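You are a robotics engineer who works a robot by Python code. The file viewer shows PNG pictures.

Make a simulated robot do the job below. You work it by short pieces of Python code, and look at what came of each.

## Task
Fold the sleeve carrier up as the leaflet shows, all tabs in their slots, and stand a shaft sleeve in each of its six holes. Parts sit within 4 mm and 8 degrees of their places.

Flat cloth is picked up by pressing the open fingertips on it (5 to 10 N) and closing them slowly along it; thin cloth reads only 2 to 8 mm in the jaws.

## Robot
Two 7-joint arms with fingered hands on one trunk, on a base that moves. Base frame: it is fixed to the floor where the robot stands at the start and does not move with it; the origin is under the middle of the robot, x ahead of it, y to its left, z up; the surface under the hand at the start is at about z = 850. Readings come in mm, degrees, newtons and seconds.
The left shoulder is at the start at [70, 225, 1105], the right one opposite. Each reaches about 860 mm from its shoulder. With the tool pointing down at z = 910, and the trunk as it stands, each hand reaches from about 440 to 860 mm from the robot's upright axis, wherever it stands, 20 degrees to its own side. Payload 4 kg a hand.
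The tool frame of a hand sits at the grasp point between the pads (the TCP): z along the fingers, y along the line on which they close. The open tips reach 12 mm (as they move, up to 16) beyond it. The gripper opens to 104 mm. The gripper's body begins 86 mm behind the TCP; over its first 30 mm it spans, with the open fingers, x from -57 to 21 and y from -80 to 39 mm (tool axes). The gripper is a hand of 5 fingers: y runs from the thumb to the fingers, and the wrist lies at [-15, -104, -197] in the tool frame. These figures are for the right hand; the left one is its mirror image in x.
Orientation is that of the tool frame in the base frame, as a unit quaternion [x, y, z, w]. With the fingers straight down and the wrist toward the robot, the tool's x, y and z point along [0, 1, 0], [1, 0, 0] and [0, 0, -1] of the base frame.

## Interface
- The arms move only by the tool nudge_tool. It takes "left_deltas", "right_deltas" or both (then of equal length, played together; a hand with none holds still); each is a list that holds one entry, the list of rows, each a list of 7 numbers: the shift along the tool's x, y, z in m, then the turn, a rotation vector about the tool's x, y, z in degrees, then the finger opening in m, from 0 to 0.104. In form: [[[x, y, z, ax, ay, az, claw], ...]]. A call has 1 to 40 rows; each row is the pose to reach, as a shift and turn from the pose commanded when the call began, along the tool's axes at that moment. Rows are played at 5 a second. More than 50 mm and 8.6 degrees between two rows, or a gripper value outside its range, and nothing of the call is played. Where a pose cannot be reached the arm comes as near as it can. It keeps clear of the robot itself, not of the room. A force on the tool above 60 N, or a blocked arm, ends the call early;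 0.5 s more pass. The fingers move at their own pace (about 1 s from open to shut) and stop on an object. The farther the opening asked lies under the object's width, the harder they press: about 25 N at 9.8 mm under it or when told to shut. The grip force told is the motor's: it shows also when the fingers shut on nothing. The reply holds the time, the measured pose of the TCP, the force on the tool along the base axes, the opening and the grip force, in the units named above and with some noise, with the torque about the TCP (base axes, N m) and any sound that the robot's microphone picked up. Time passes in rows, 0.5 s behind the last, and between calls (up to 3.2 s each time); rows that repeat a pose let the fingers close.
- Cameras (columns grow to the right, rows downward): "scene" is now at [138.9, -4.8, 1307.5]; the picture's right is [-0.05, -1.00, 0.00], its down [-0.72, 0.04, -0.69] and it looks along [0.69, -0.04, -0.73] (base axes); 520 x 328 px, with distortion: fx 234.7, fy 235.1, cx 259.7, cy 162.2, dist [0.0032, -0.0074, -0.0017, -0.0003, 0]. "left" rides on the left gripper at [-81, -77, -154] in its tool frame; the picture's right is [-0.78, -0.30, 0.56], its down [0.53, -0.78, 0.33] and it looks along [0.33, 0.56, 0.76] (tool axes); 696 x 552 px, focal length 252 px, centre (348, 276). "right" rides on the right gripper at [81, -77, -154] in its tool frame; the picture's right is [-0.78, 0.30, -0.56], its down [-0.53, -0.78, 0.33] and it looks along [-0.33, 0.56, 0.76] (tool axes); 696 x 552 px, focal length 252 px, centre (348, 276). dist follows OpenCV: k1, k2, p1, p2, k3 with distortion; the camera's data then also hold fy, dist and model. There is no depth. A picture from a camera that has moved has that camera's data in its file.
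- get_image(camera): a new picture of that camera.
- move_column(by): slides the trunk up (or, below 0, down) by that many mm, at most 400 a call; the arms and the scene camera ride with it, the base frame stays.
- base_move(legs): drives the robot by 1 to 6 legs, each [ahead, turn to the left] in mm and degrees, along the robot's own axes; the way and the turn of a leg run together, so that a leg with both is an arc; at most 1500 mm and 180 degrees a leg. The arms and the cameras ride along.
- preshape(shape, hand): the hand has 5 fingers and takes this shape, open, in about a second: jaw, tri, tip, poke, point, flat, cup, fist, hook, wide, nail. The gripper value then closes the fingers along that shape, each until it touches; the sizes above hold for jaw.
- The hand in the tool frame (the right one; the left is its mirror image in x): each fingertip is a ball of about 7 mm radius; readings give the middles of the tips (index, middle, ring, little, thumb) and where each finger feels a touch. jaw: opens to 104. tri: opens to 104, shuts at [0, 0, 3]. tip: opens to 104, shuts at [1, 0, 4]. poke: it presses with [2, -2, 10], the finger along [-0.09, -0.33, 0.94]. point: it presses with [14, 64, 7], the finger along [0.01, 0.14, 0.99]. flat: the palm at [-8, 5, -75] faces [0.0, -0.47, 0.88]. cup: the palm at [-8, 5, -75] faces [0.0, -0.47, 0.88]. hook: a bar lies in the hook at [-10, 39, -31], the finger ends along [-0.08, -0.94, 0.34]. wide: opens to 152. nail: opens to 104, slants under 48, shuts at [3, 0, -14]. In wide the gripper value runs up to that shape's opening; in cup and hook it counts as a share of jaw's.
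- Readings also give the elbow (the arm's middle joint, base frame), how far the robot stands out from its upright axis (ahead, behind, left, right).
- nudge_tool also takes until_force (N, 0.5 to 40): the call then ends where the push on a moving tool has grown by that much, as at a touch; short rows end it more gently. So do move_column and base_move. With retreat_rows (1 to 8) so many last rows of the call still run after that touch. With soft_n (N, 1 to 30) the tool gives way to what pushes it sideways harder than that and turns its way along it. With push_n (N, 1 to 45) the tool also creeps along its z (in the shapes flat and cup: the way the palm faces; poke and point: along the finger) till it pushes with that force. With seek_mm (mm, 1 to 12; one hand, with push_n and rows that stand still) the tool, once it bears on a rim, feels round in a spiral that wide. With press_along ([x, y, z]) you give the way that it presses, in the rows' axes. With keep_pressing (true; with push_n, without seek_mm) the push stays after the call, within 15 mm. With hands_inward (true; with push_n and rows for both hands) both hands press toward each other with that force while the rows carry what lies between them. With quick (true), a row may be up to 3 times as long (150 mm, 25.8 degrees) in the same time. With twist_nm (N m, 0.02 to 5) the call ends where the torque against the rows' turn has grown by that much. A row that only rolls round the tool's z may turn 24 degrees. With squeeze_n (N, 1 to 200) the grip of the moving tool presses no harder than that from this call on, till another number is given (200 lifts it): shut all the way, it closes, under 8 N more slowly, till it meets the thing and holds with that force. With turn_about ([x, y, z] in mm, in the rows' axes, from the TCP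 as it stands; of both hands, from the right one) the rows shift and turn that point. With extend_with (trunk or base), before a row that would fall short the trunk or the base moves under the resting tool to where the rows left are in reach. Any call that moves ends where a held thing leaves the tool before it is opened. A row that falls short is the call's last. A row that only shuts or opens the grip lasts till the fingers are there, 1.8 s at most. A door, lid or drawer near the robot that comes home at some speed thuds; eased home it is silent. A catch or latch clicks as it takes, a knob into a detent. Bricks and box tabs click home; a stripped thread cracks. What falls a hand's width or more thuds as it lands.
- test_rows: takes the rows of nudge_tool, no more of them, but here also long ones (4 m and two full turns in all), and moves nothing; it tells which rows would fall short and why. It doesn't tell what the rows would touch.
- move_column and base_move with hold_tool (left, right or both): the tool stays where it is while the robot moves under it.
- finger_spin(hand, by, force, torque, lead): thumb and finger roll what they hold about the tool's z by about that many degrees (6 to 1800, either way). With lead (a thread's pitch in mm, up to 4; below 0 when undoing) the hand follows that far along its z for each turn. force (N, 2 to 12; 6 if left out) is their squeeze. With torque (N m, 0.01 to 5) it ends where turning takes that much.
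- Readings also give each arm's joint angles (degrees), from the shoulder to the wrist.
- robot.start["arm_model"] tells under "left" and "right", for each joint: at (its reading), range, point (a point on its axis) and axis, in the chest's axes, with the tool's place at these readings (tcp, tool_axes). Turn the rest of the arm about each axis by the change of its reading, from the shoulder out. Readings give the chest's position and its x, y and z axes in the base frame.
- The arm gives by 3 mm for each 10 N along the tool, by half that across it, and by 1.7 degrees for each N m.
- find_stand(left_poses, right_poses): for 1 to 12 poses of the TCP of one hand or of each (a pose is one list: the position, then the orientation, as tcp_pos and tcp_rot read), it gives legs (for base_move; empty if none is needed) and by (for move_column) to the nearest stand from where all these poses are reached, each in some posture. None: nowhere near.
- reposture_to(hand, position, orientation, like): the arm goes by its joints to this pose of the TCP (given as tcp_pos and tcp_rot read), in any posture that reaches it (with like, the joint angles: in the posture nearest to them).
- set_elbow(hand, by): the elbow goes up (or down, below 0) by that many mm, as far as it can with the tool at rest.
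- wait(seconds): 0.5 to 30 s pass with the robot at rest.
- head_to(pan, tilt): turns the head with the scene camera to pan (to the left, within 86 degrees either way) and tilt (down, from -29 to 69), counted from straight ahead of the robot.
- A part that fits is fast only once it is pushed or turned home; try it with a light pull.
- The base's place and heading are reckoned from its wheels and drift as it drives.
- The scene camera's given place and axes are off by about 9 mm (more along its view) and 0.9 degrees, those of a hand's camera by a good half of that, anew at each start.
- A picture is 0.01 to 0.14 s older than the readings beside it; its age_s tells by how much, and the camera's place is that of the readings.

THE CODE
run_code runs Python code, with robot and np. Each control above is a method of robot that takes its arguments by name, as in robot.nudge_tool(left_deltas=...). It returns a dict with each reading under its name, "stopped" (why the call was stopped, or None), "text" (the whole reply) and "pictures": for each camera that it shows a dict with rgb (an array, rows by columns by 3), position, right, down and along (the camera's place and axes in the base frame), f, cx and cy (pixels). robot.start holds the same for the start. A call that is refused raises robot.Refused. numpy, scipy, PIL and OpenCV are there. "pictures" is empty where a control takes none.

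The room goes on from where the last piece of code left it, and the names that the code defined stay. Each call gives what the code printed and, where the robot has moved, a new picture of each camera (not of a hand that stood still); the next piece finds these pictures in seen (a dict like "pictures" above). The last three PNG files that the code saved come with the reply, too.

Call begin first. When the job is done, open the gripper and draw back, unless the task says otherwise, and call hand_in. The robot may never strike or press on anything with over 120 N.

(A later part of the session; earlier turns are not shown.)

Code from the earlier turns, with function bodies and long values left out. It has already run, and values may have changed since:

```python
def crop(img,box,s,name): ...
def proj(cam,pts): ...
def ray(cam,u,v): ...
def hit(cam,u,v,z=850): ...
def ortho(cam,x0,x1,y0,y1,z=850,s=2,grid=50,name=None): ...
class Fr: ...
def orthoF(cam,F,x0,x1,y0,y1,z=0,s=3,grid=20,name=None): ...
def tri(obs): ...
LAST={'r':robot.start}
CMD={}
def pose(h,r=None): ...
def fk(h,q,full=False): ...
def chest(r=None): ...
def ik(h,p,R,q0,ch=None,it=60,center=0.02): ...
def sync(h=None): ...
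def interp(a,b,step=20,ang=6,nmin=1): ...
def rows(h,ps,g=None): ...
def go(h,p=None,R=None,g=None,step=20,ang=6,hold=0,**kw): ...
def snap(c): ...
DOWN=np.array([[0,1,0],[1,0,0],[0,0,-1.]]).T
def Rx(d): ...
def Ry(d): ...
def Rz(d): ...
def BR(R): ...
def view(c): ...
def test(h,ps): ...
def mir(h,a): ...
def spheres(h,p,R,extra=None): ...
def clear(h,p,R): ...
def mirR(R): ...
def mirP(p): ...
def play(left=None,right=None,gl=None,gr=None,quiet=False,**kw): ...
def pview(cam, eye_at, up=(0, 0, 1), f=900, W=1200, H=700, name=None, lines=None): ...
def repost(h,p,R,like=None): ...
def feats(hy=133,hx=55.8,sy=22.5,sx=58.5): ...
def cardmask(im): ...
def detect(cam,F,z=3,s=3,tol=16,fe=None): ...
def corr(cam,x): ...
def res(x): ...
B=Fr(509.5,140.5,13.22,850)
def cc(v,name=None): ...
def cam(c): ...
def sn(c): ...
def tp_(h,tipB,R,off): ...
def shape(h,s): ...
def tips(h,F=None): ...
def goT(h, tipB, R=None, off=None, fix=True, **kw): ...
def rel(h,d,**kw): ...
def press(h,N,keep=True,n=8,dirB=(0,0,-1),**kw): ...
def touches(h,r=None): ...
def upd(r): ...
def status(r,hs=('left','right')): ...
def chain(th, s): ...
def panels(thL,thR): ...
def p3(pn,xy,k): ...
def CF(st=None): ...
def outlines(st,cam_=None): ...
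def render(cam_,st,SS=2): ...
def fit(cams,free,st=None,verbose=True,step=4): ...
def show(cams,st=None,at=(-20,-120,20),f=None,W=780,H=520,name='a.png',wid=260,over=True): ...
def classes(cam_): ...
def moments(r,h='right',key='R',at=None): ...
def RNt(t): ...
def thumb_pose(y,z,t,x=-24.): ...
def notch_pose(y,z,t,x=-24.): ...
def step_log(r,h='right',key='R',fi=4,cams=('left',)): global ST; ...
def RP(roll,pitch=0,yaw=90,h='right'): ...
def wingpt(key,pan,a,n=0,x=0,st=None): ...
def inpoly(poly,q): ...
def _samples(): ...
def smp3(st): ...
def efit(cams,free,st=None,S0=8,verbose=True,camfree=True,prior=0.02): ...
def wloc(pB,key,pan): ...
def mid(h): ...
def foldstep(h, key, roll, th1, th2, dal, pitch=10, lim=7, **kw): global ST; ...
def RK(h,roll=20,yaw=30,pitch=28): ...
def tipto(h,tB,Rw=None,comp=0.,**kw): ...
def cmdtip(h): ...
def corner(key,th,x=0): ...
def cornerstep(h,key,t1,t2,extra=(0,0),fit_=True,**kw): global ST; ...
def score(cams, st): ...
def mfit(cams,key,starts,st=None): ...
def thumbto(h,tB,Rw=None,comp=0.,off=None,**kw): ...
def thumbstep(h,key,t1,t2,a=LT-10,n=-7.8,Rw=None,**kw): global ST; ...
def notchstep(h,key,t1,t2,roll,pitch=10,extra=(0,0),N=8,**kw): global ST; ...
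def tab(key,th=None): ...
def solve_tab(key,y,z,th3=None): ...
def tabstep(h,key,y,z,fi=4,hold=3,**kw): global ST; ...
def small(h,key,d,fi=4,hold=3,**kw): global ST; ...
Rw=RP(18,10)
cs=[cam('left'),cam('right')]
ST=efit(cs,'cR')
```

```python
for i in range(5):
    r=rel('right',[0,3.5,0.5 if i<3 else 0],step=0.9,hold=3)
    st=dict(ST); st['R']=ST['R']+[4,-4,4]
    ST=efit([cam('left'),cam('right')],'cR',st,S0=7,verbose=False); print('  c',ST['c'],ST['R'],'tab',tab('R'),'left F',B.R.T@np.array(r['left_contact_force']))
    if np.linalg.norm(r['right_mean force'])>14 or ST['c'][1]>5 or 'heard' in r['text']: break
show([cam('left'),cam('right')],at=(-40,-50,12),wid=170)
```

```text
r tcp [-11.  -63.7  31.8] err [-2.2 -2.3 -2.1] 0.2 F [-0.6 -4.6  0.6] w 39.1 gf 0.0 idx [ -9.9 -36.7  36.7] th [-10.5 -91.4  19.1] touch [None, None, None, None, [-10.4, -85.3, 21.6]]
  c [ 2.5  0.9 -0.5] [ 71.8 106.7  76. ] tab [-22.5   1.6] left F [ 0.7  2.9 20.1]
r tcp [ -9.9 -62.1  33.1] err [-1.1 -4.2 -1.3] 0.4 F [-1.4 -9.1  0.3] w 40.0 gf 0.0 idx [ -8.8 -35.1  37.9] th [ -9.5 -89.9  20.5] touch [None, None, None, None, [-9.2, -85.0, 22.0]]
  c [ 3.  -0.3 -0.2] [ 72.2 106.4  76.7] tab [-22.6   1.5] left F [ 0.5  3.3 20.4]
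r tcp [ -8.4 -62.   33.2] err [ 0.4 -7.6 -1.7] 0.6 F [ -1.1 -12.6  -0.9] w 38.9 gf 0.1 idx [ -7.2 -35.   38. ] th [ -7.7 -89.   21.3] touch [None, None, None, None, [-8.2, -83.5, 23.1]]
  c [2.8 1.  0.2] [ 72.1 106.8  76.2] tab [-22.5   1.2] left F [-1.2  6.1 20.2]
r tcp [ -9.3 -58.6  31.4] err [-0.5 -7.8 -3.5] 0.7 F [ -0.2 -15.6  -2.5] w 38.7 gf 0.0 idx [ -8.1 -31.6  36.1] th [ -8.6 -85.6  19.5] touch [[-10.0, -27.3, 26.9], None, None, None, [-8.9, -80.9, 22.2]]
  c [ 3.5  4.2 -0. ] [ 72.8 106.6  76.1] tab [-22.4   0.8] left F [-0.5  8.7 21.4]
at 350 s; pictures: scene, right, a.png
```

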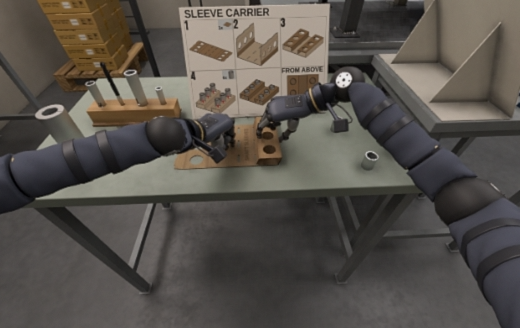

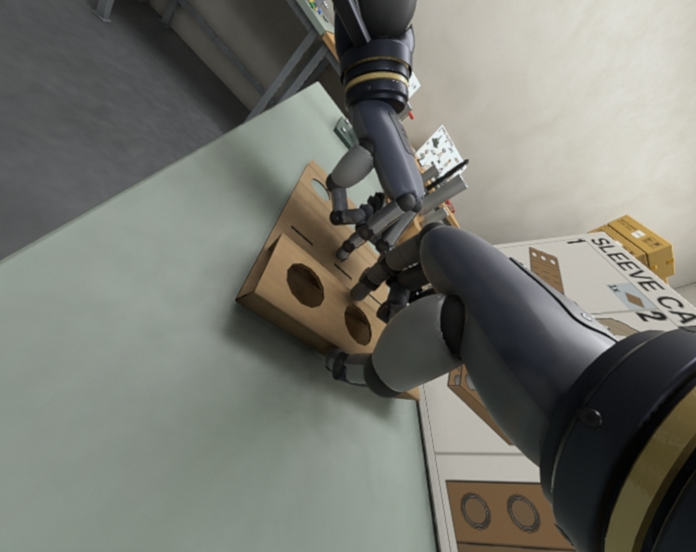

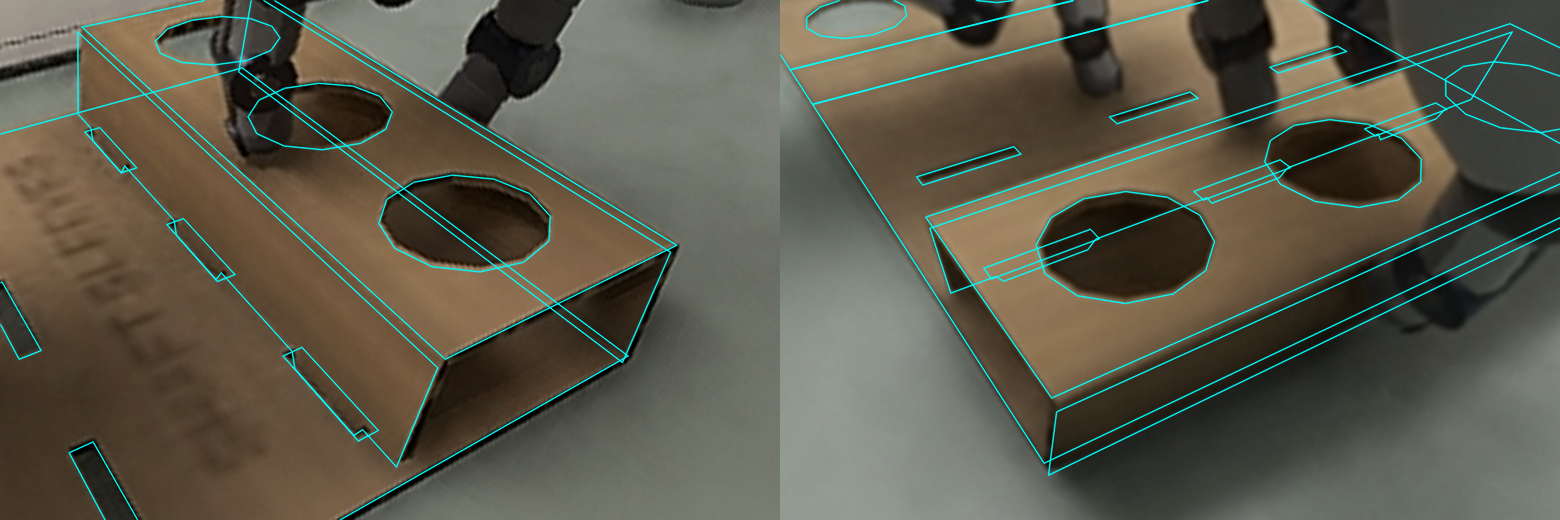

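```python
r=rel('right',[0,-14,1],step=2,hold=2); r=rel('right',[0,-15,45],step=5,hold=2); sync('right')
press('left',10)
Rk=RK('right',0,20,45)
r=go('right',B.w([-75,-75,85]),Rk,step=8,ang=4,hold=3)
cs=[cam('left'),cam('right')]; ST=efit(cs,'cR'); print(tab('R'))
show(cs,at=(-60,-45,12),wid=130)
show(cs,at=(-60,-45,12),wid=130,over=False,name='b.png')
```

```text
r tcp [-10.  -67.2  33.6] err [-1.3 -2.3 -2.3] 0.3 F [ 0.4 -4.3 -4.2] w 37.7 gf 0.0 idx [ -9.  -40.2  38.5] th [ -9.7 -89.1  24.2] touch [None, None, None, None, [-9.9, -83.4, 25.0]]
r tcp [ -8.8 -80.5  80.3] err [-0.1 -0.6 -0.6] 0.0 F [ 0.2 -0.  -0.1] w 40.8 gf 0.1 idx [ -7.9 -53.5  85.3] th [  -8.5 -105.3   69.3] touch None
l tcp [-9.1 46.  11.5] err [0. 0. 0.] 0.0 F [-0.4  3.6 12.1] w 0.1 gf 0.0 idx [-6.8 41.8  9.1] th [-26.8  51.4  48.6] touch [[-3.8, 37.4, 4.6], None, None, None, None]
  tips [-6.8 41.8  9.1]
r tcp [-74.8 -73.4  84.6] err [ 0.2  1.6 -0.4] 0.4 F [-0.1 -0.2  0.2] w 40.8 gf 0.0 idx [-54.1 -66.1 101.1] th [-90.9 -79.3  63.5] touch None
efit c [ 3.5  2.8 -0.1] L [0. 0. 0.] R [ 72.9 106.1  76.9] | tipL [184.5   1.5] tipR [-23.3   4.1] n [361, 338] rms 0.39 dcam [np.float64(0.3), np.float64(0.3)]
[-22.6   1.2]
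at 362 s; pictures: scene, right, a.png, b.png
```

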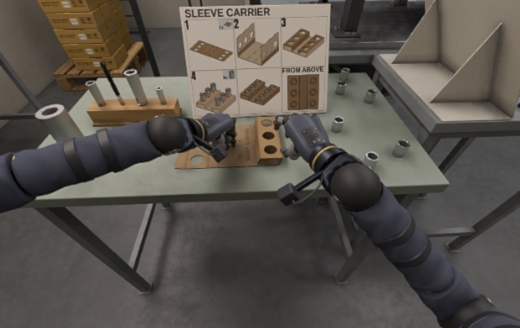

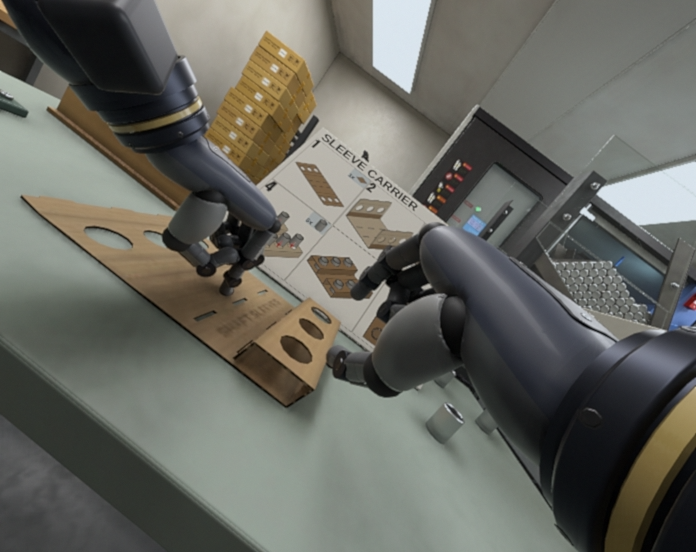

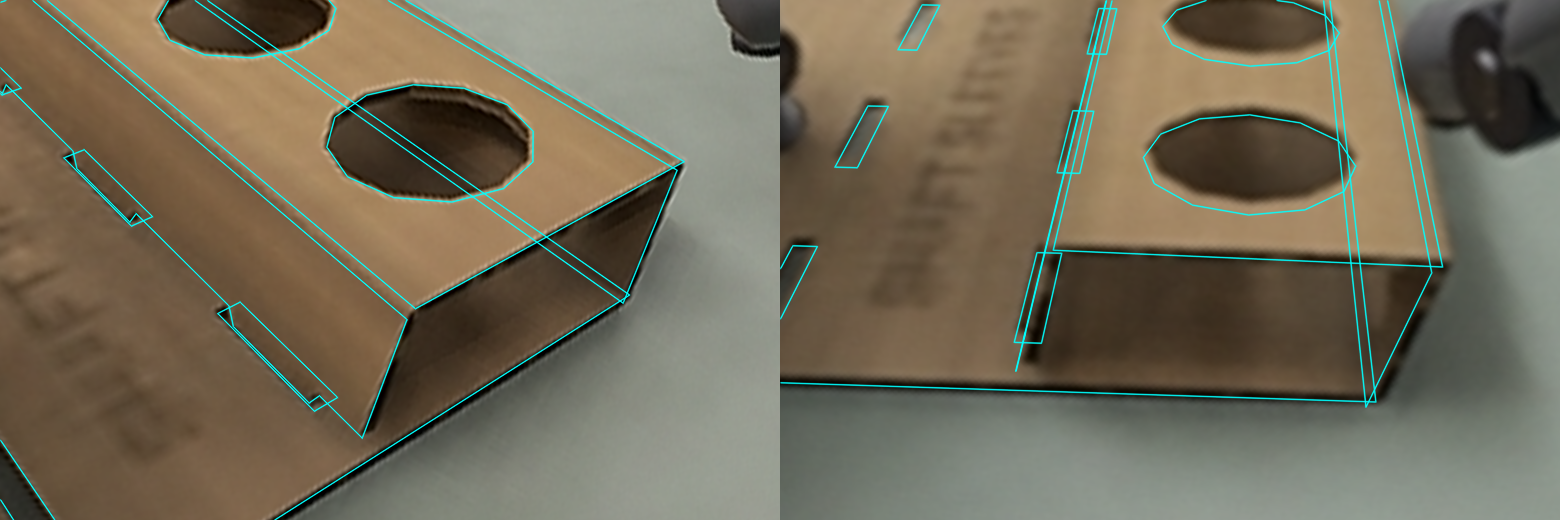

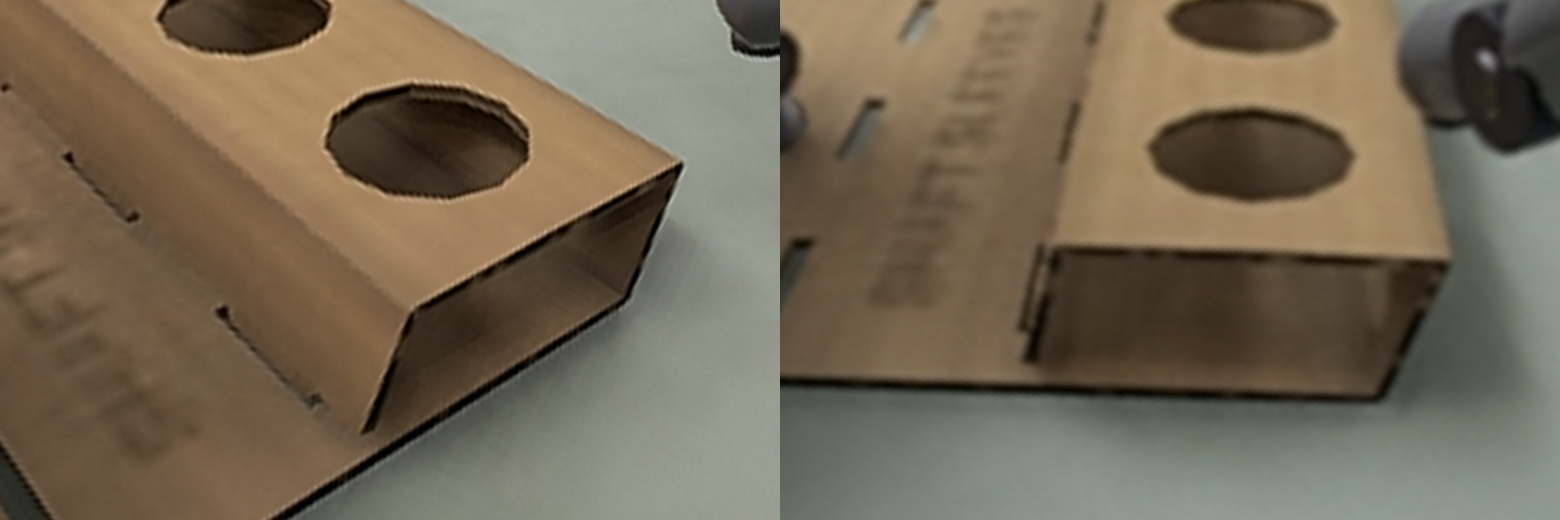

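```python
r=go('right',B.w([-110,-110,110]),RP(10,45,50),step=10,ang=5,quiet=True)
sync('left'); r=rel('left',[0,0,25],step=3,hold=1)
RL2=BR(Rz(-80)@Ry(-24)@DOWN)
print(test('left',[(B.w([-45,8,35]),RL2)]).split('\n')[0])
r=tipto('left',[-42,6,35],RL2,step=8,ang=4,hold=3,quiet=True); sync('left')
r=tipto('left',[-42,6,15],step=4,hold=3)
r=rel('left',[0,0,-12],step=1,until_force=2.5)
press('left',12); print(r['left_joint angles'])
Rw=RP(13,65); tg=wingpt('R',2,12,0,-74); print(tg)
print(test('right',[(B.w(tg+[-40,0,20]),Rw),(B.w(tg),Rw)]).split('\n')[0])
cs=[cam('left'),cam('right')]; ST=efit(cs,'cR')
show(cs,at=(-50,-35,12),wid=200)
```

```text
l tcp [-9.  44.3 27.7] err [ 0.2 -1.6 -8.8] 0.4 F [-0.1 -0.5  0.1] w 0.1 gf 0.1 idx [-8.7 41.9 24.7] th [-26.3  49.7  64.9] touch None
every row is in reach
l tcp [-42.1   6.2  18. ] err [-1.6 -1.9  0.1] 0.1 F [ 0.6  0.3 -0.1] w 0.1 gf 0.1 idx [-43.6   4.1  15.1] th [-50.6  24.5  54.1] touch None
l tcp [-42.3   5.6  11.2] err [0. 0. 0.] 0.0 F [0.5 0.3 0.2] w 0.1 gf 0.0 idx [-44.1   3.3   7.9] th [-50.9  24.   47.3] touch [[-44.4, 4.1, 2.7], None, None, None, None]
TEXT: ["stopped in row 11 (left hand): the force on the tool changed by as much as was asked; the commanded pose now lies on the row's line, as far along as the tool got"]
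l tcp [-41.7   6.4   9.5] err [0. 0. 0.] 0.0 F [-0.2  0.2 10. ] w 0.1 gf 0.0 idx [-43.5   4.1   6.3] th [-50.2  25.1  45.4] touch [[-44.7, 1.2, 1.3], None, None, None, None]
  tips [-43.5   4.1   6.3]
[72.4, 33.0, -78.0, 80.0, 120.7, -43.6, -54.3]
[-70.5 -23.3  15.7]
every row is in reach
efit c [ 2.9  2.7 -0.2] L [0. 0. 0.] R [ 72.2 106.7  76.1] | tipL [184.5   1.5] tipR [-23.3   4.1] n [182, 326] rms 0.37 dcam [np.float64(0.2), np.float64(0.2)]
at 375 s; pictures: scene, right, left, a.png
```

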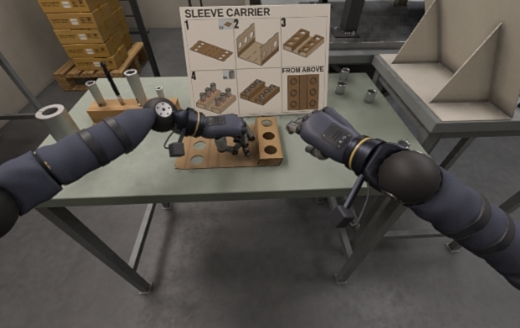

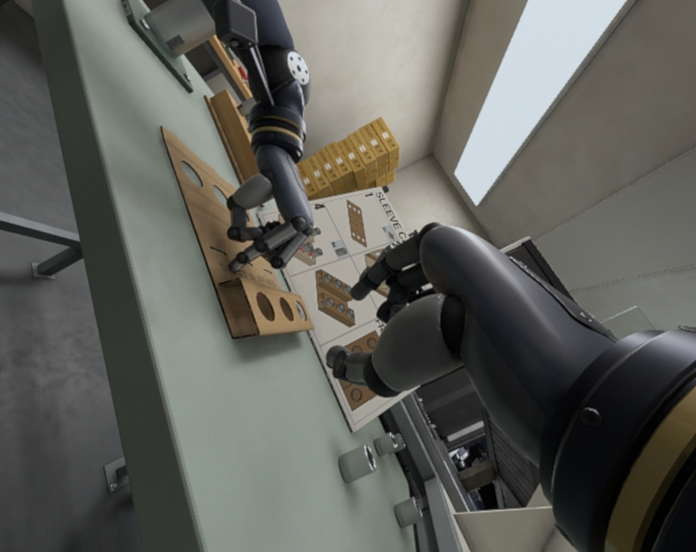

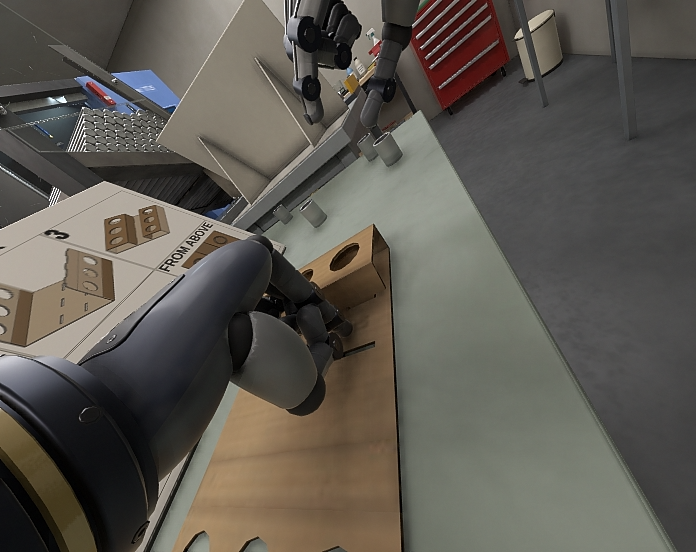

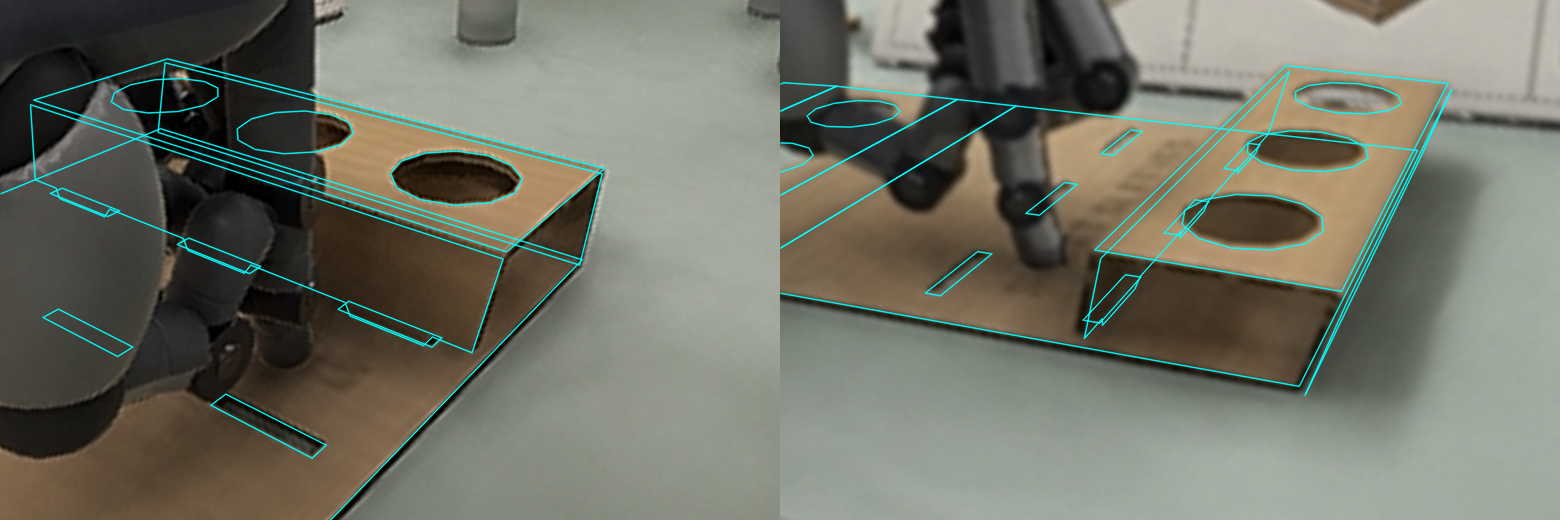

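```python
def clearB(h,p,R):
    S=spheres(h,p,R); c=B.l(S[:,:3]); rad=S[:,3]
    tab_=np.where(c[:,0]>-158,c[:,2],np.where(c[:,2]>0,np.hypot(c[:,0]+158,c[:,2]),-158-c[:,0]))-rad
    return tab_.round()
def handgap(pl=None,pr=None):
    a=spheres('left',*(pl or CMD['left'])); b=spheres('right',*(pr or CMD['right']))
    return (np.linalg.norm(a[:,None,:3]-b[None,:,:3],axis=2)-a[:,None,3]-b[None,:,3]).min().round()
r=play(right=[CMD['right']]*4,gr=0.012,quiet=True); ft=np.array(r['right_fingertips']); PC=(ft[0]+ft[4])/2; print(ft[[0,4]])
tg=wingpt('R',2,12.5,0,-75); print(clearB('right',B.w(tg)-Rw@PC,Rw),handgap(pr=(B.w(tg)-Rw@PC,Rw)))
r=go('right',B.w(tg+[-45,-10,45])-Rw@PC,Rw,step=8,ang=4,quiet=True)
r=go('right',B.w(tg+[-28,0,3])-Rw@PC,Rw,step=5,hold=4); sync('right')
r=go('right',B.w(tg+[-20,0,0])-Rw@PC,Rw,step=3,hold=4)
cs=[cam('left'),cam('right')]; ST=efit(cs,'c'); print(wloc(tips('right')[0],'R',2),wloc(tips('right')[4],'R',2),r['right_joint angles'])
show(cs,at=(-80,-25,12),wid=130)
```

```text
[[  1.1  11.8   4.2]
 [ -0.1 -13.4   2.6]]
[36. 53. 69. 85. 45. 77. 38. 44. 20. 44. 70. 70. 79.] 59.0
r tcp [-104.8  -23.4   17.9] err [-1.8 -0.5 -2.3] 0.4 F [-0.3  0.2 -0.2] w 11.0 gf 0.1 idx [-101.7  -10.6   18.4] th [-102.4  -36.3   14. ] touch None
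r tcp [-94.6 -21.6  19.1] err [0.5 1.3 1.9] 0.3 F [-0.3 -0.1 -0.1] w 11.0 gf 0.0 idx [-91.3  -8.8  19.6] th [-92.2 -34.5  15.1] touch None
efit c [ 4.4 -0.3 -0.6] L [0. 0. 0.] R [ 72.2 106.7  76.1] | tipL [184.5   1.5] tipR [-23.3   4.1] n [170, 72] rms 0.40 dcam [np.float64(0.4), np.float64(0.3)]
[-95.7  12.6 -17.3] [-96.3  10.3   8.7] [37.2, 40.2, -59.8, 122.6, 5.7, -34.1, -16.9]
at 385 s; pictures: scene, right, a.png
```

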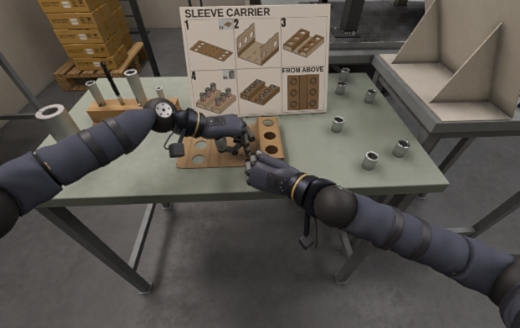

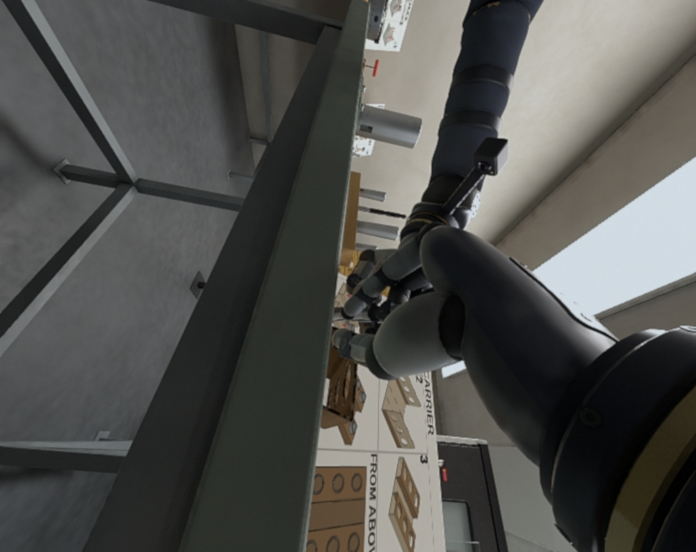

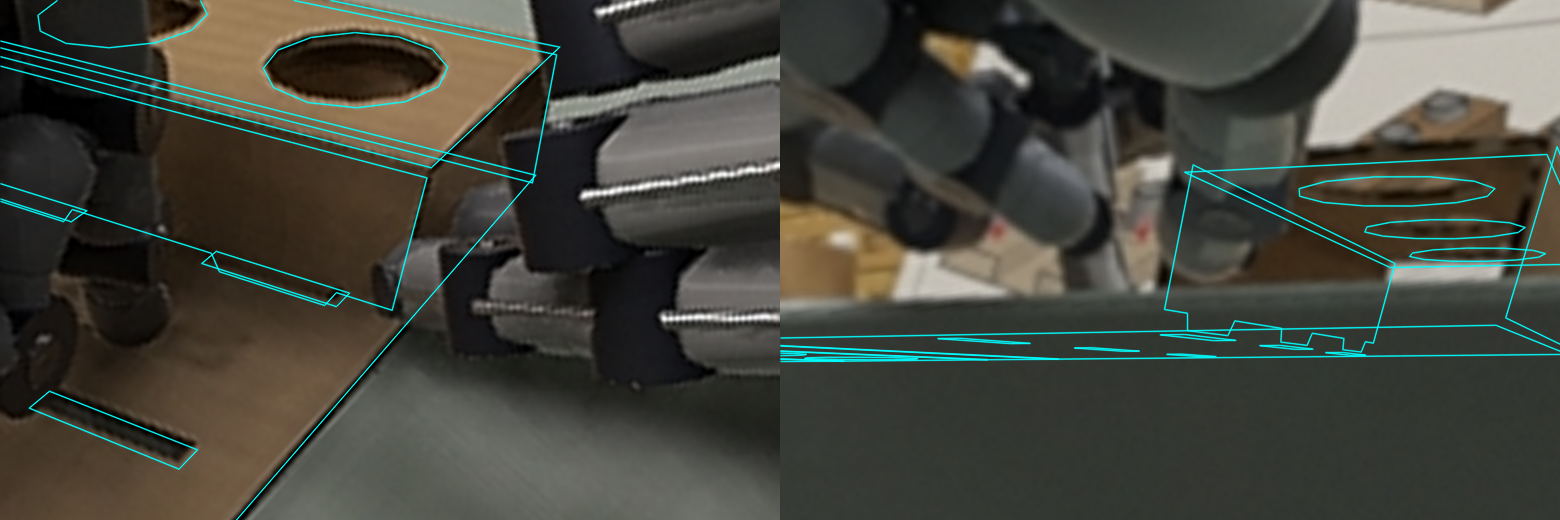

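```python
ST['c']=np.array([2.9,2.7,-0.2]); print(efit(cs[:1],'c',camfree=False)['c'])
tg=wingpt('R',2,12.5,0,-75); sync('right')
r=go('right',B.w(tg)-Rw@PC,Rw,step=2,hold=3,until_force=3)
print(wloc(tips('right')[0],'R',2),wloc(tips('right')[4],'R',2))
show([cam('left'),cam('right')],at=(-80,-25,12),wid=130,over=False)
```

```text
efit c [ 5.2 -1.3 -0.5] L [0. 0. 0.] R [ 72.2 106.7  76.1] | tipL [184.5   1.5] tipR [-23.3   4.1] n [162] rms 0.40 dcam [np.float64(0.0)]
[ 5.2 -1.3 -0.5]
r tcp [-75.5 -23.5  17.5] err [-0.4 -0.5  0.3] 0.4 F [-0.1 -0.   0.1] w 11.0 gf 0.0 idx [-72.2 -10.7  18.1] th [-73.1 -36.3  13.4] touch None
[-75.1  13.  -12.9] [-75.9  10.9  13. ]
at 387 s; pictures: scene, right, a.png
```

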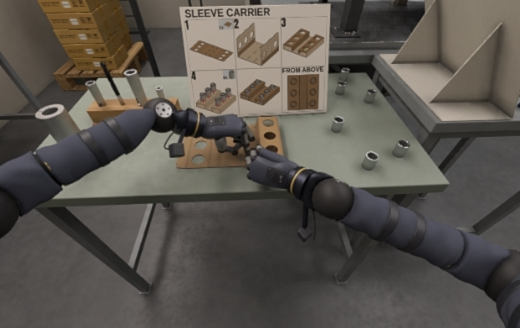

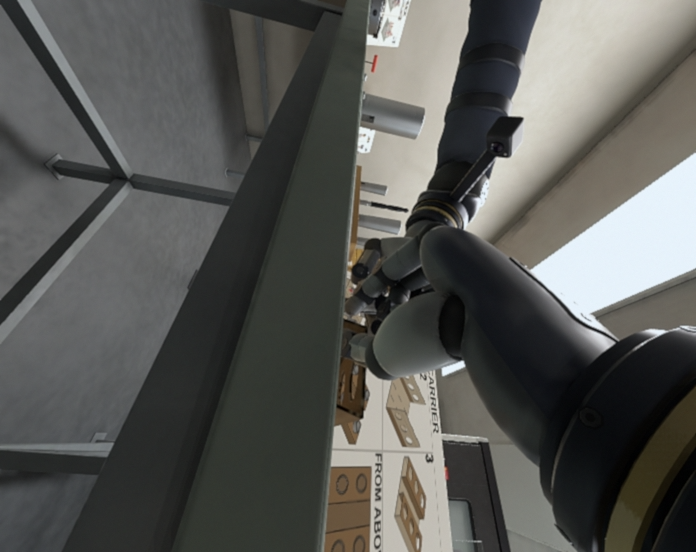

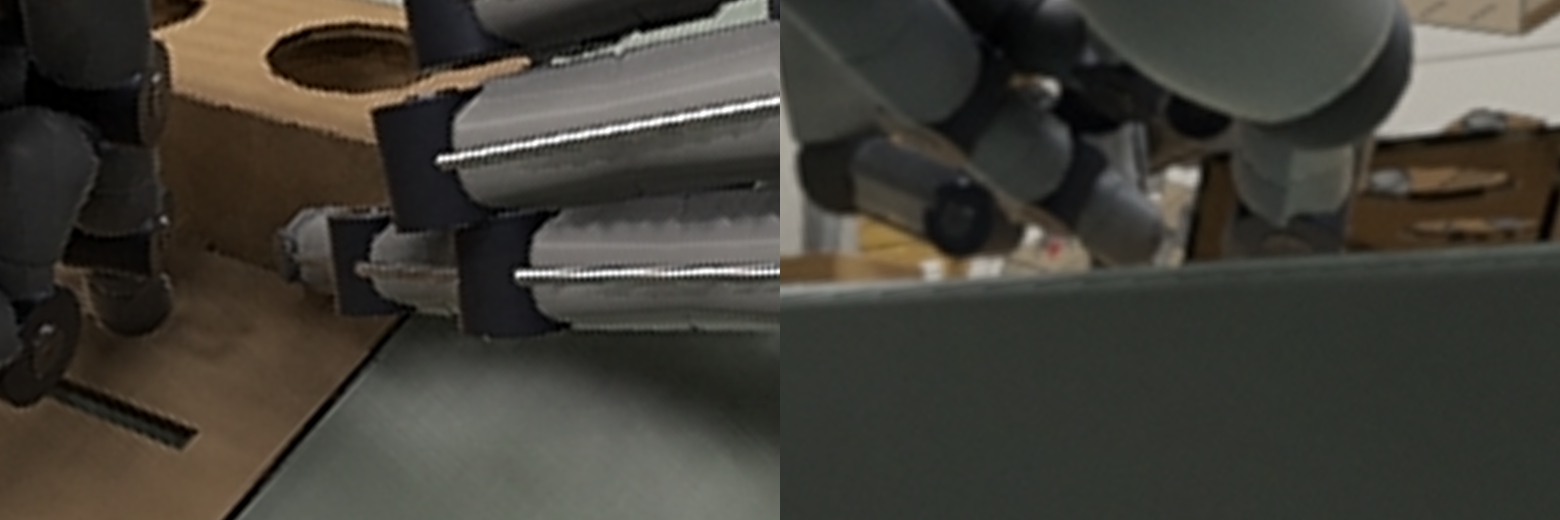

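```python
r=play(right=[CMD['right']]*4,gr=0.0,squeeze_n=25)
press('left',24)
up=np.array([0,-np.sin(np.radians(13)),np.cos(np.radians(13))])
r=rel('right',up*10,step=0.6,until_force=8)
r=play(right=[CMD['right']]*3); status(r,['left'])
show([cam('left'),cam('right')],at=(-70,-25,12),wid=130,over=False)
```

```text
r tcp [-75.  -25.1  16.7] err [ 0.  -2.2 -0.5] 0.5 F [ 0.7 -1.3 -0.2] w 0.8 gf 24.5 idx [-73.8 -20.9  14.8] th [-71.9 -32.2  14. ] touch [[-73.3, -24.4, 13.8], None, None, None, [-73.0, -27.6, 14.6]]
l tcp [-41.2   5.6   8.5] err [0. 0. 0.] 0.0 F [-2.5  3.2 21.9] w 0.1 gf 0.1 idx [-42.2   0.2   6.2] th [-49.9  24.6  44.2] touch [[-43.1, -2.4, 2.3], None, None, None, None]
  tips [-42.2   0.2   6.2]
r tcp [-75.2 -26.1  27.4] err [-0.1 -0.9  0.4] 0.4 F [ 0.8 -2.1 -0.5] w 0.6 gf 24.6 idx [-73.9 -21.9  25.5] th [-72.  -33.2  24.8] touch [[-73.3, -25.7, 24.0], None, None, None, [-73.9, -29.0, 26.0]]
r tcp [-75.2 -26.2  27.7] err [-0.1 -1.   0.7] 0.4 F [ 0.6 -1.8 -1.1] w 0.6 gf 24.9 idx [-73.9 -22.   25.8] th [-72.  -33.3  25.1] touch [[-73.8, -26.2, 24.7], None, None, None, [-73.3, -28.8, 26.2]]
l tcp [-41.3   5.7   8.5] err [-0.1  0.1  0. ] 0.0 F [-2.2  3.7 23.4] w 0.1 gf 0.0 idx [-42.3   0.3   6.2] th [-50.   24.7  44.2] touch [[-42.8, -2.3, 3.1], None, None, None, None]
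at 395 s; pictures: scene, right, a.png
```

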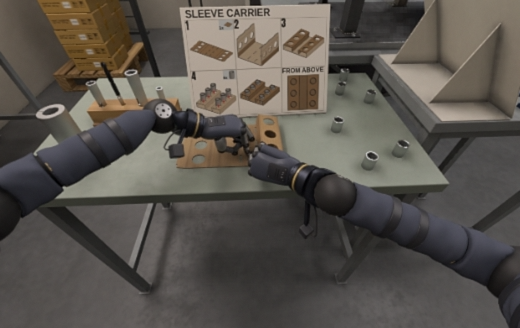

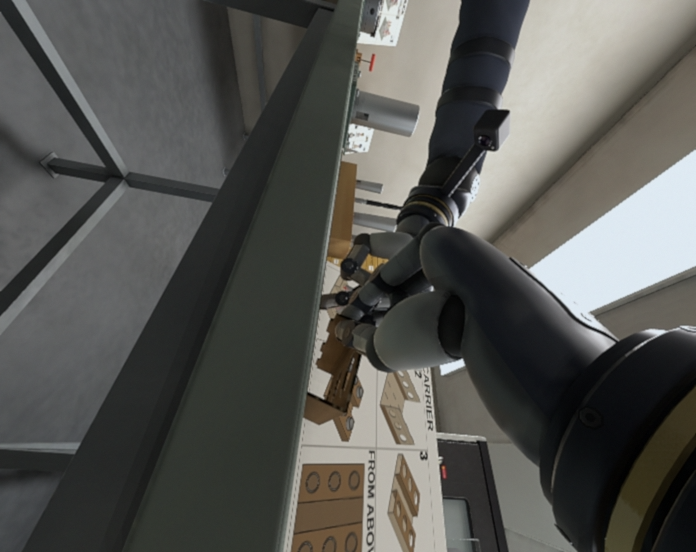

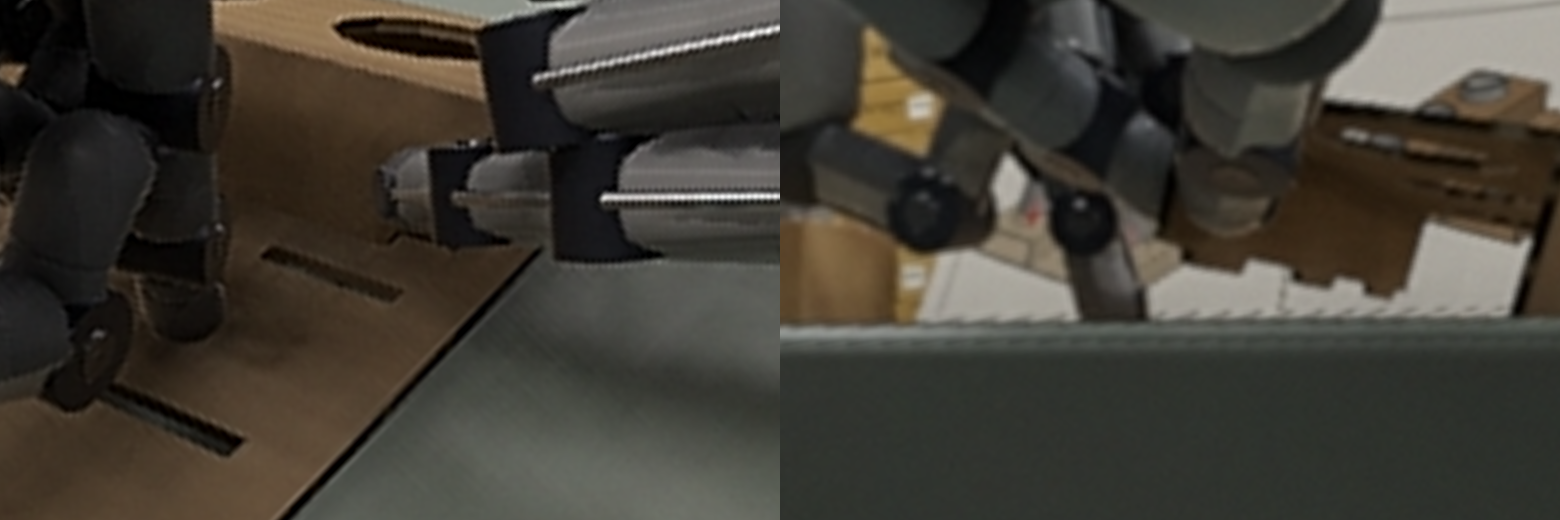

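```python
press('left',3,keep=False,n=10)
RL3=BR(Rz(-58)@Ry(-24)@DOWN); off=np.array(LAST['r']['left_fingertips'][0]); t0=tips('left')[0]
tp=(B.w([-38,30,t0[2]])-RL3@off,RL3); print(handgap(pl=tp))
ps=interp(CMD['left'],tp,2.5,2); a=[float(x) for x in CMD['left'][1].T@np.array([0,0,-1.])]
r=play(left=ps+[ps[-1]]*2,push_n=2.5,press_along=a)
press('left',14); status(LAST['r'],['right'])
cs=[cam('left')]; ST=mfit(cs,'R',[(72,95,88),(78,90,88),(84,85,88)]); print(tab('R'))
show([cam('left'),cam('right')],at=(-55,-30,15),wid=170)
```

```text
l tcp [-40.2   6.4  10.5] err [0. 0. 0.] 0.0 F [0.4 1.4 6.4] w 0.1 gf 0.0 idx [-41.2   1.    8.1] th [-48.6  24.8  46.6] touch [[-41.4, 1.3, 2.6], None, None, None, None]
  tips [-41.2   1.    8.1]
71.0
l tcp [-40.   35.7   9. ] err [0. 0. 0.] 0.0 F [-0.5 -1.3  3.2] w 0.1 gf 0.1 idx [-40.   32.    6.4] th [-54.9  49.9  44.9] touch [[-39.7, 31.2, 1.2], None, None, None, None]
l tcp [-39.6  35.6  10.2] err [0. 0. 0.] 0.0 F [-1.6  1.3 11.4] w 0.1 gf 0.1 idx [-39.3  31.1   8.2] th [-55.   50.   45.8] touch [[-38.6, 25.6, 3.3], None, None, None, None]
  tips [-39.3  31.1   8.2]
r tcp [-72.8 -25.7  27.1] err [ 2.2 -0.6  0.1] 0.4 F [ 2.   0.2 -0.5] w 0.7 gf 25.7 idx [-71.3 -19.1  24.9] th [-70.3 -30.7  25.4] touch [[-71.1, -24.3, 23.9], None, None, None, [-71.5, -27.3, 26.1]]
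[(37, array([ 61.4, 106.3,  89.3])), (37, array([ 61.3, 106.5,  89.3])), (37, array([ 61.3, 106.5,  89.3]))]
efit c [ 5.1  5.4 -1. ] L [0. 0. 0.] R [ 60.9 105.3  90.1] | tipL [184.5   1.5] tipR [-30.1  14.4] n [278] rms 0.37 dcam [np.float64(0.3)]
[-29.4  11.5]
at 403 s; pictures: scene, left, a.png
```

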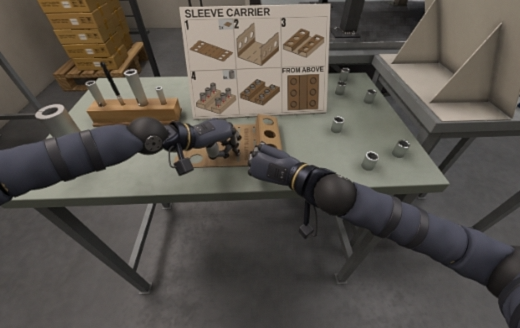

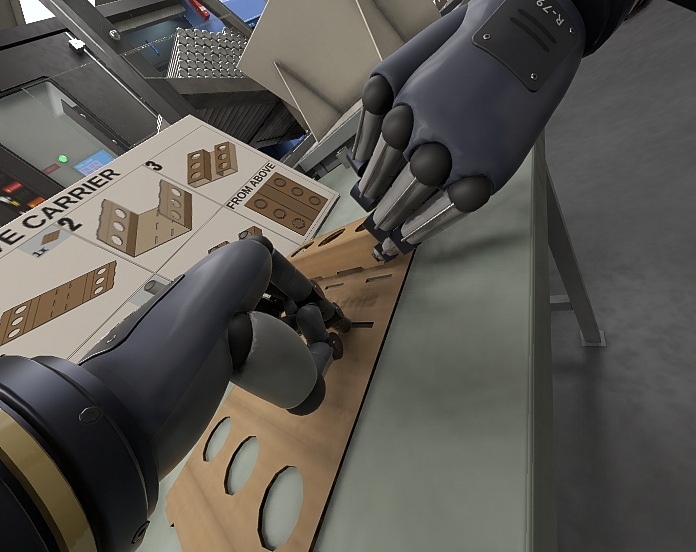

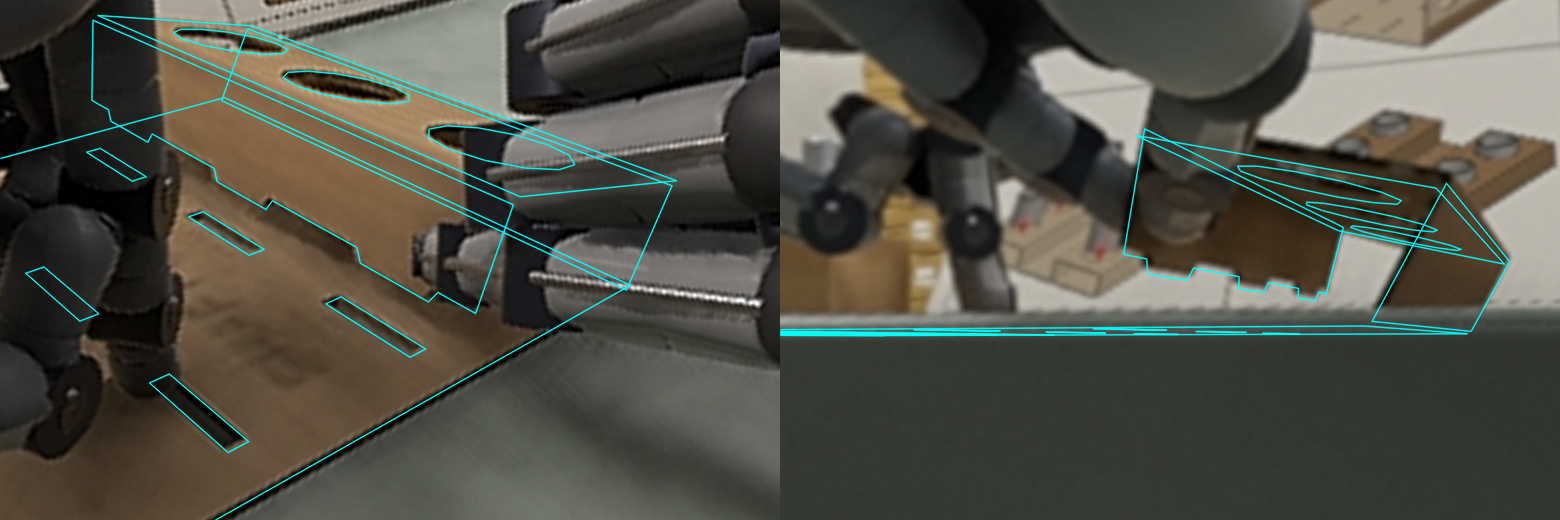

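```python
def gripstep(h,key,th,pitch,roll=None,hold=3,cams=('left','right'),**kw):
    # carry the pinched inner wall to the angles th
    global ST
    loc=wloc(mid(h),key,2); ft=np.array(LAST['r'][h+'_fingertips']); pc=(ft[0]+ft[4])/2
    st=dict(ST); st[key]=np.array(th,float); d=wingpt(key,2,loc[1],loc[2],loc[0],st)-wingpt(key,2,loc[1],loc[2],loc[0]); d[0]=0
    p0,R0=CMD[h]; s=-1 if key=='R' else 1
    Rw=B.R@Rx(s*(sum(th)-ST[key].sum()))@B.R.T@R0 if roll is None else RP(roll,pitch,h=h)
    r=go(h,p0+R0@pc+B.R@d-Rw@pc,Rw,step=1.2,ang=1.5,hold=hold,**kw)
    cs=[cam(c) for c in cams]; ST=efit(cs[:1],'c',st,verbose=False,S0=5); ST=efit(cs,key,ST,verbose=False,S0=7)
    print('  aim',np.round(th,1),'c',ST['c'],'angles',ST[key],'alpha %.1f'%ST[key].sum(),'tab',tab(key),'Tq',np.round(B.R.T@np.array(r[h+'_ft_torque'])*1000))
    return r
for th in ((76,92,94),(90,80,100),(104,68,106)):
    r=gripstep('right','R',th,65)
    if r['stopped'] or np.linalg.norm(r['right_mean force'])>10: break
print(handgap())
show([cam('left'),cam('right')],at=(-55,-25,15),wid=170)
```

```text
r tcp [-73.7 -22.4  25.5] err [ 1.4 -3.  -2. ] 0.8 F [ 3.8 -2.4 -1.6] w 0.6 gf 25.1 idx [-72.1 -16.1  22.7] th [-72.1 -29.2  23.9] touch [[-71.6, -20.7, 22.0], None, None, None, [-72.8, -25.8, 25.1]]
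  aim [76 92 94] c [ 4.6  5.  -1.4] angles [69.7 98.6 91.8] alpha 260.1 tab [-27.   10.7] Tq [ 92.  -1. -10.]
r tcp [-73.6 -14.8  26.8] err [ 1.4 -2.5 -0.5] 0.7 F [ 1.9 -3.9 -3.7] w 0.6 gf 25.1 idx [-72.1  -9.   22.9] th [-73.  -22.4  23.8] touch [[-71.1, -13.8, 23.8], None, None, None, [-73.8, -19.6, 28.3]]
  aim [ 90  80 100] c [ 4.6  5.  -1.6] angles [85.7 83.9 91.7] alpha 261.3 tab [-20.3  10.9] Tq [164. -90.  10.]
r tcp [-74.2  -9.1  21.5] err [ 0.8 -2.2 -2.4] 0.9 F [ 1.6 -4.3 -4.4] w 0.6 gf 25.3 idx [-72.7  -4.6  16.2] th [-72.8 -16.6  20.4] touch [[-71.5, -8.2, 17.0], None, None, None, [-75.5, -15.8, 24.1]]
  aim [104  68 106] c [ 4.7  5.7 -2.1] angles [94.7 79.3 98.1] alpha 272.2 tab [-20.7   6.3] Tq [ 272. -197.  -20.]
41.0
at 409 s; pictures: scene, right, a.png
```

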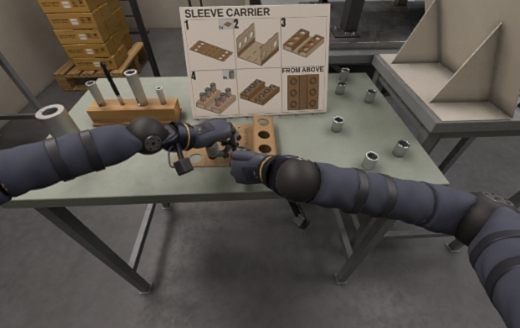

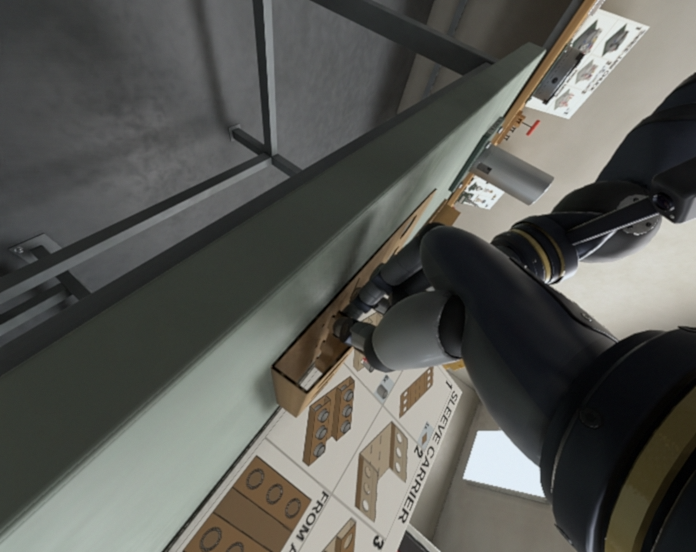

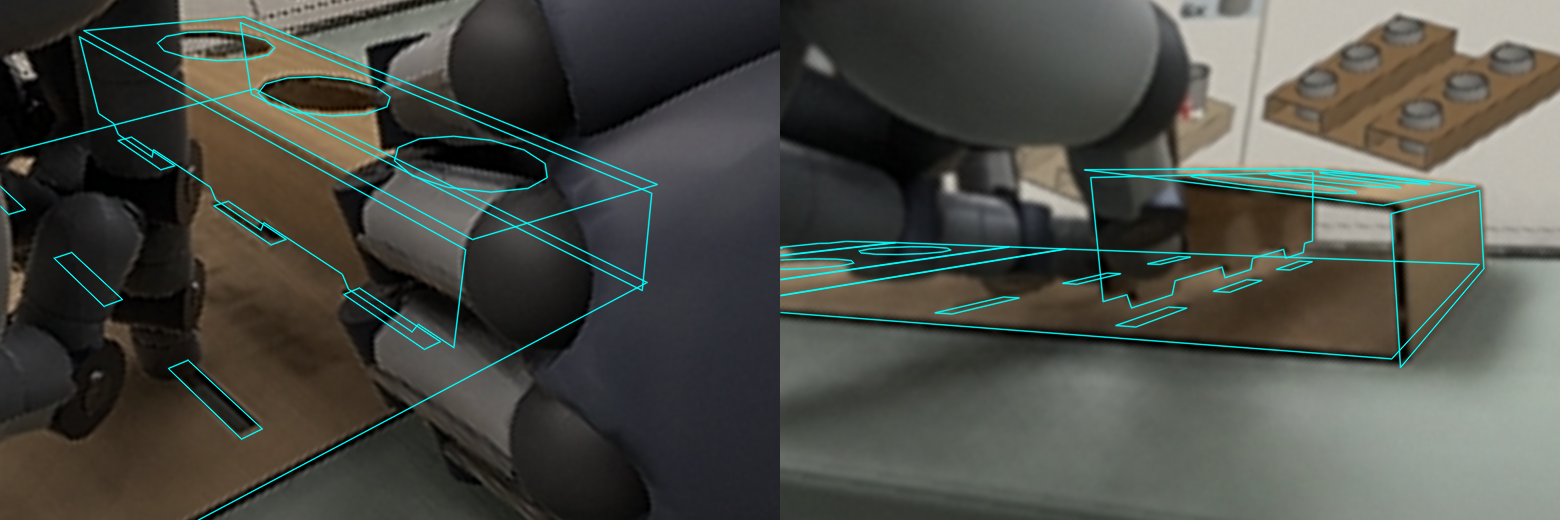

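```python
def roll_of(h):
    y=B.R.T@CMD[h][1][:,1]; return np.degrees(np.arctan2(y[2],abs(y[1])))
print(roll_of('right')); press('left',20)
r=gripstep('right','R',(107,63,101),65,roll=roll_of('right'),hold=4)
print(handgap())
r=upd(robot.wait(seconds=10)); status(r,['right']); print(B.R.T@np.array(r['right_ft_torque'])*1000)
r=upd(robot.wait(seconds=20)); status(r,['right']); print(B.R.T@np.array(r['right_ft_torque'])*1000)
cs=[cam('left'),cam('right')]; ST=efit(cs,'cR')
show(cs,at=(-55,-25,15),wid=170)
```

```text
-19.3247098580499
l tcp [-40.2  36.6   9.3] err [0. 0. 0.] 0.0 F [-2.6  4.7 18.7] w 0.1 gf 0.0 idx [-39.9  32.    7.3] th [-55.8  51.1  44.8] touch [[-37.1, 27.1, 2.2], None, None, None, None]
  tips [-39.9  32.    7.3]
r tcp [-74.2  -7.8  22.5] err [ 0.9 -6.2 -4.4] 1.0 F [ 1.8 -6.7 -6.6] w 0.8 gf 25.1 idx [-72.5  -5.9  18.5] th [-72.8 -15.4  21.4] touch [[-72.0, -7.6, 17.9], None, None, None, [-76.9, -15.4, 26.3]]
  aim [107  63 101] c [ 3.4  6.9 -2.3] angles [101.4  69.7  99.6] alpha 270.8 tab [-17.4   8.7] Tq [ 314. -238.  -20.]
38.0
r tcp [-74.3  -6.5  22.7] err [ 0.8 -4.9 -4.2] 0.8 F [ 1.2 -5.9 -6.3] w 0.7 gf 24.5 idx [-72.6  -4.6  18.7] th [-72.7 -14.2  21.9] touch [[-72.8, -6.5, 18.6], None, None, None, [-76.1, -13.1, 26.2]]
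[ 326.5 -271.9  -20. ]
r tcp [-74.2  -6.4  22.8] err [ 0.8 -4.8 -4.1] 0.8 F [ 1.4 -5.5 -6.2] w 0.7 gf 25.1 idx [-72.6  -4.5  18.8] th [-72.7 -14.1  22. ] touch [[-73.4, -7.1, 19.2], None, None, None, [-76.4, -13.9, 26.1]]
[ 321.3 -250.1  -40. ]
efit c [ 4.2  6.  -2.1] L [0. 0. 0.] R [101.7  68.8  98.3] | tipL [184.5   1.5] tipR [-16.5  12.3] n [222, 233] rms 0.40 dcam [np.float64(0.3), np.float64(0.4)]
at 443 s; pictures: scene, right, a.png
```

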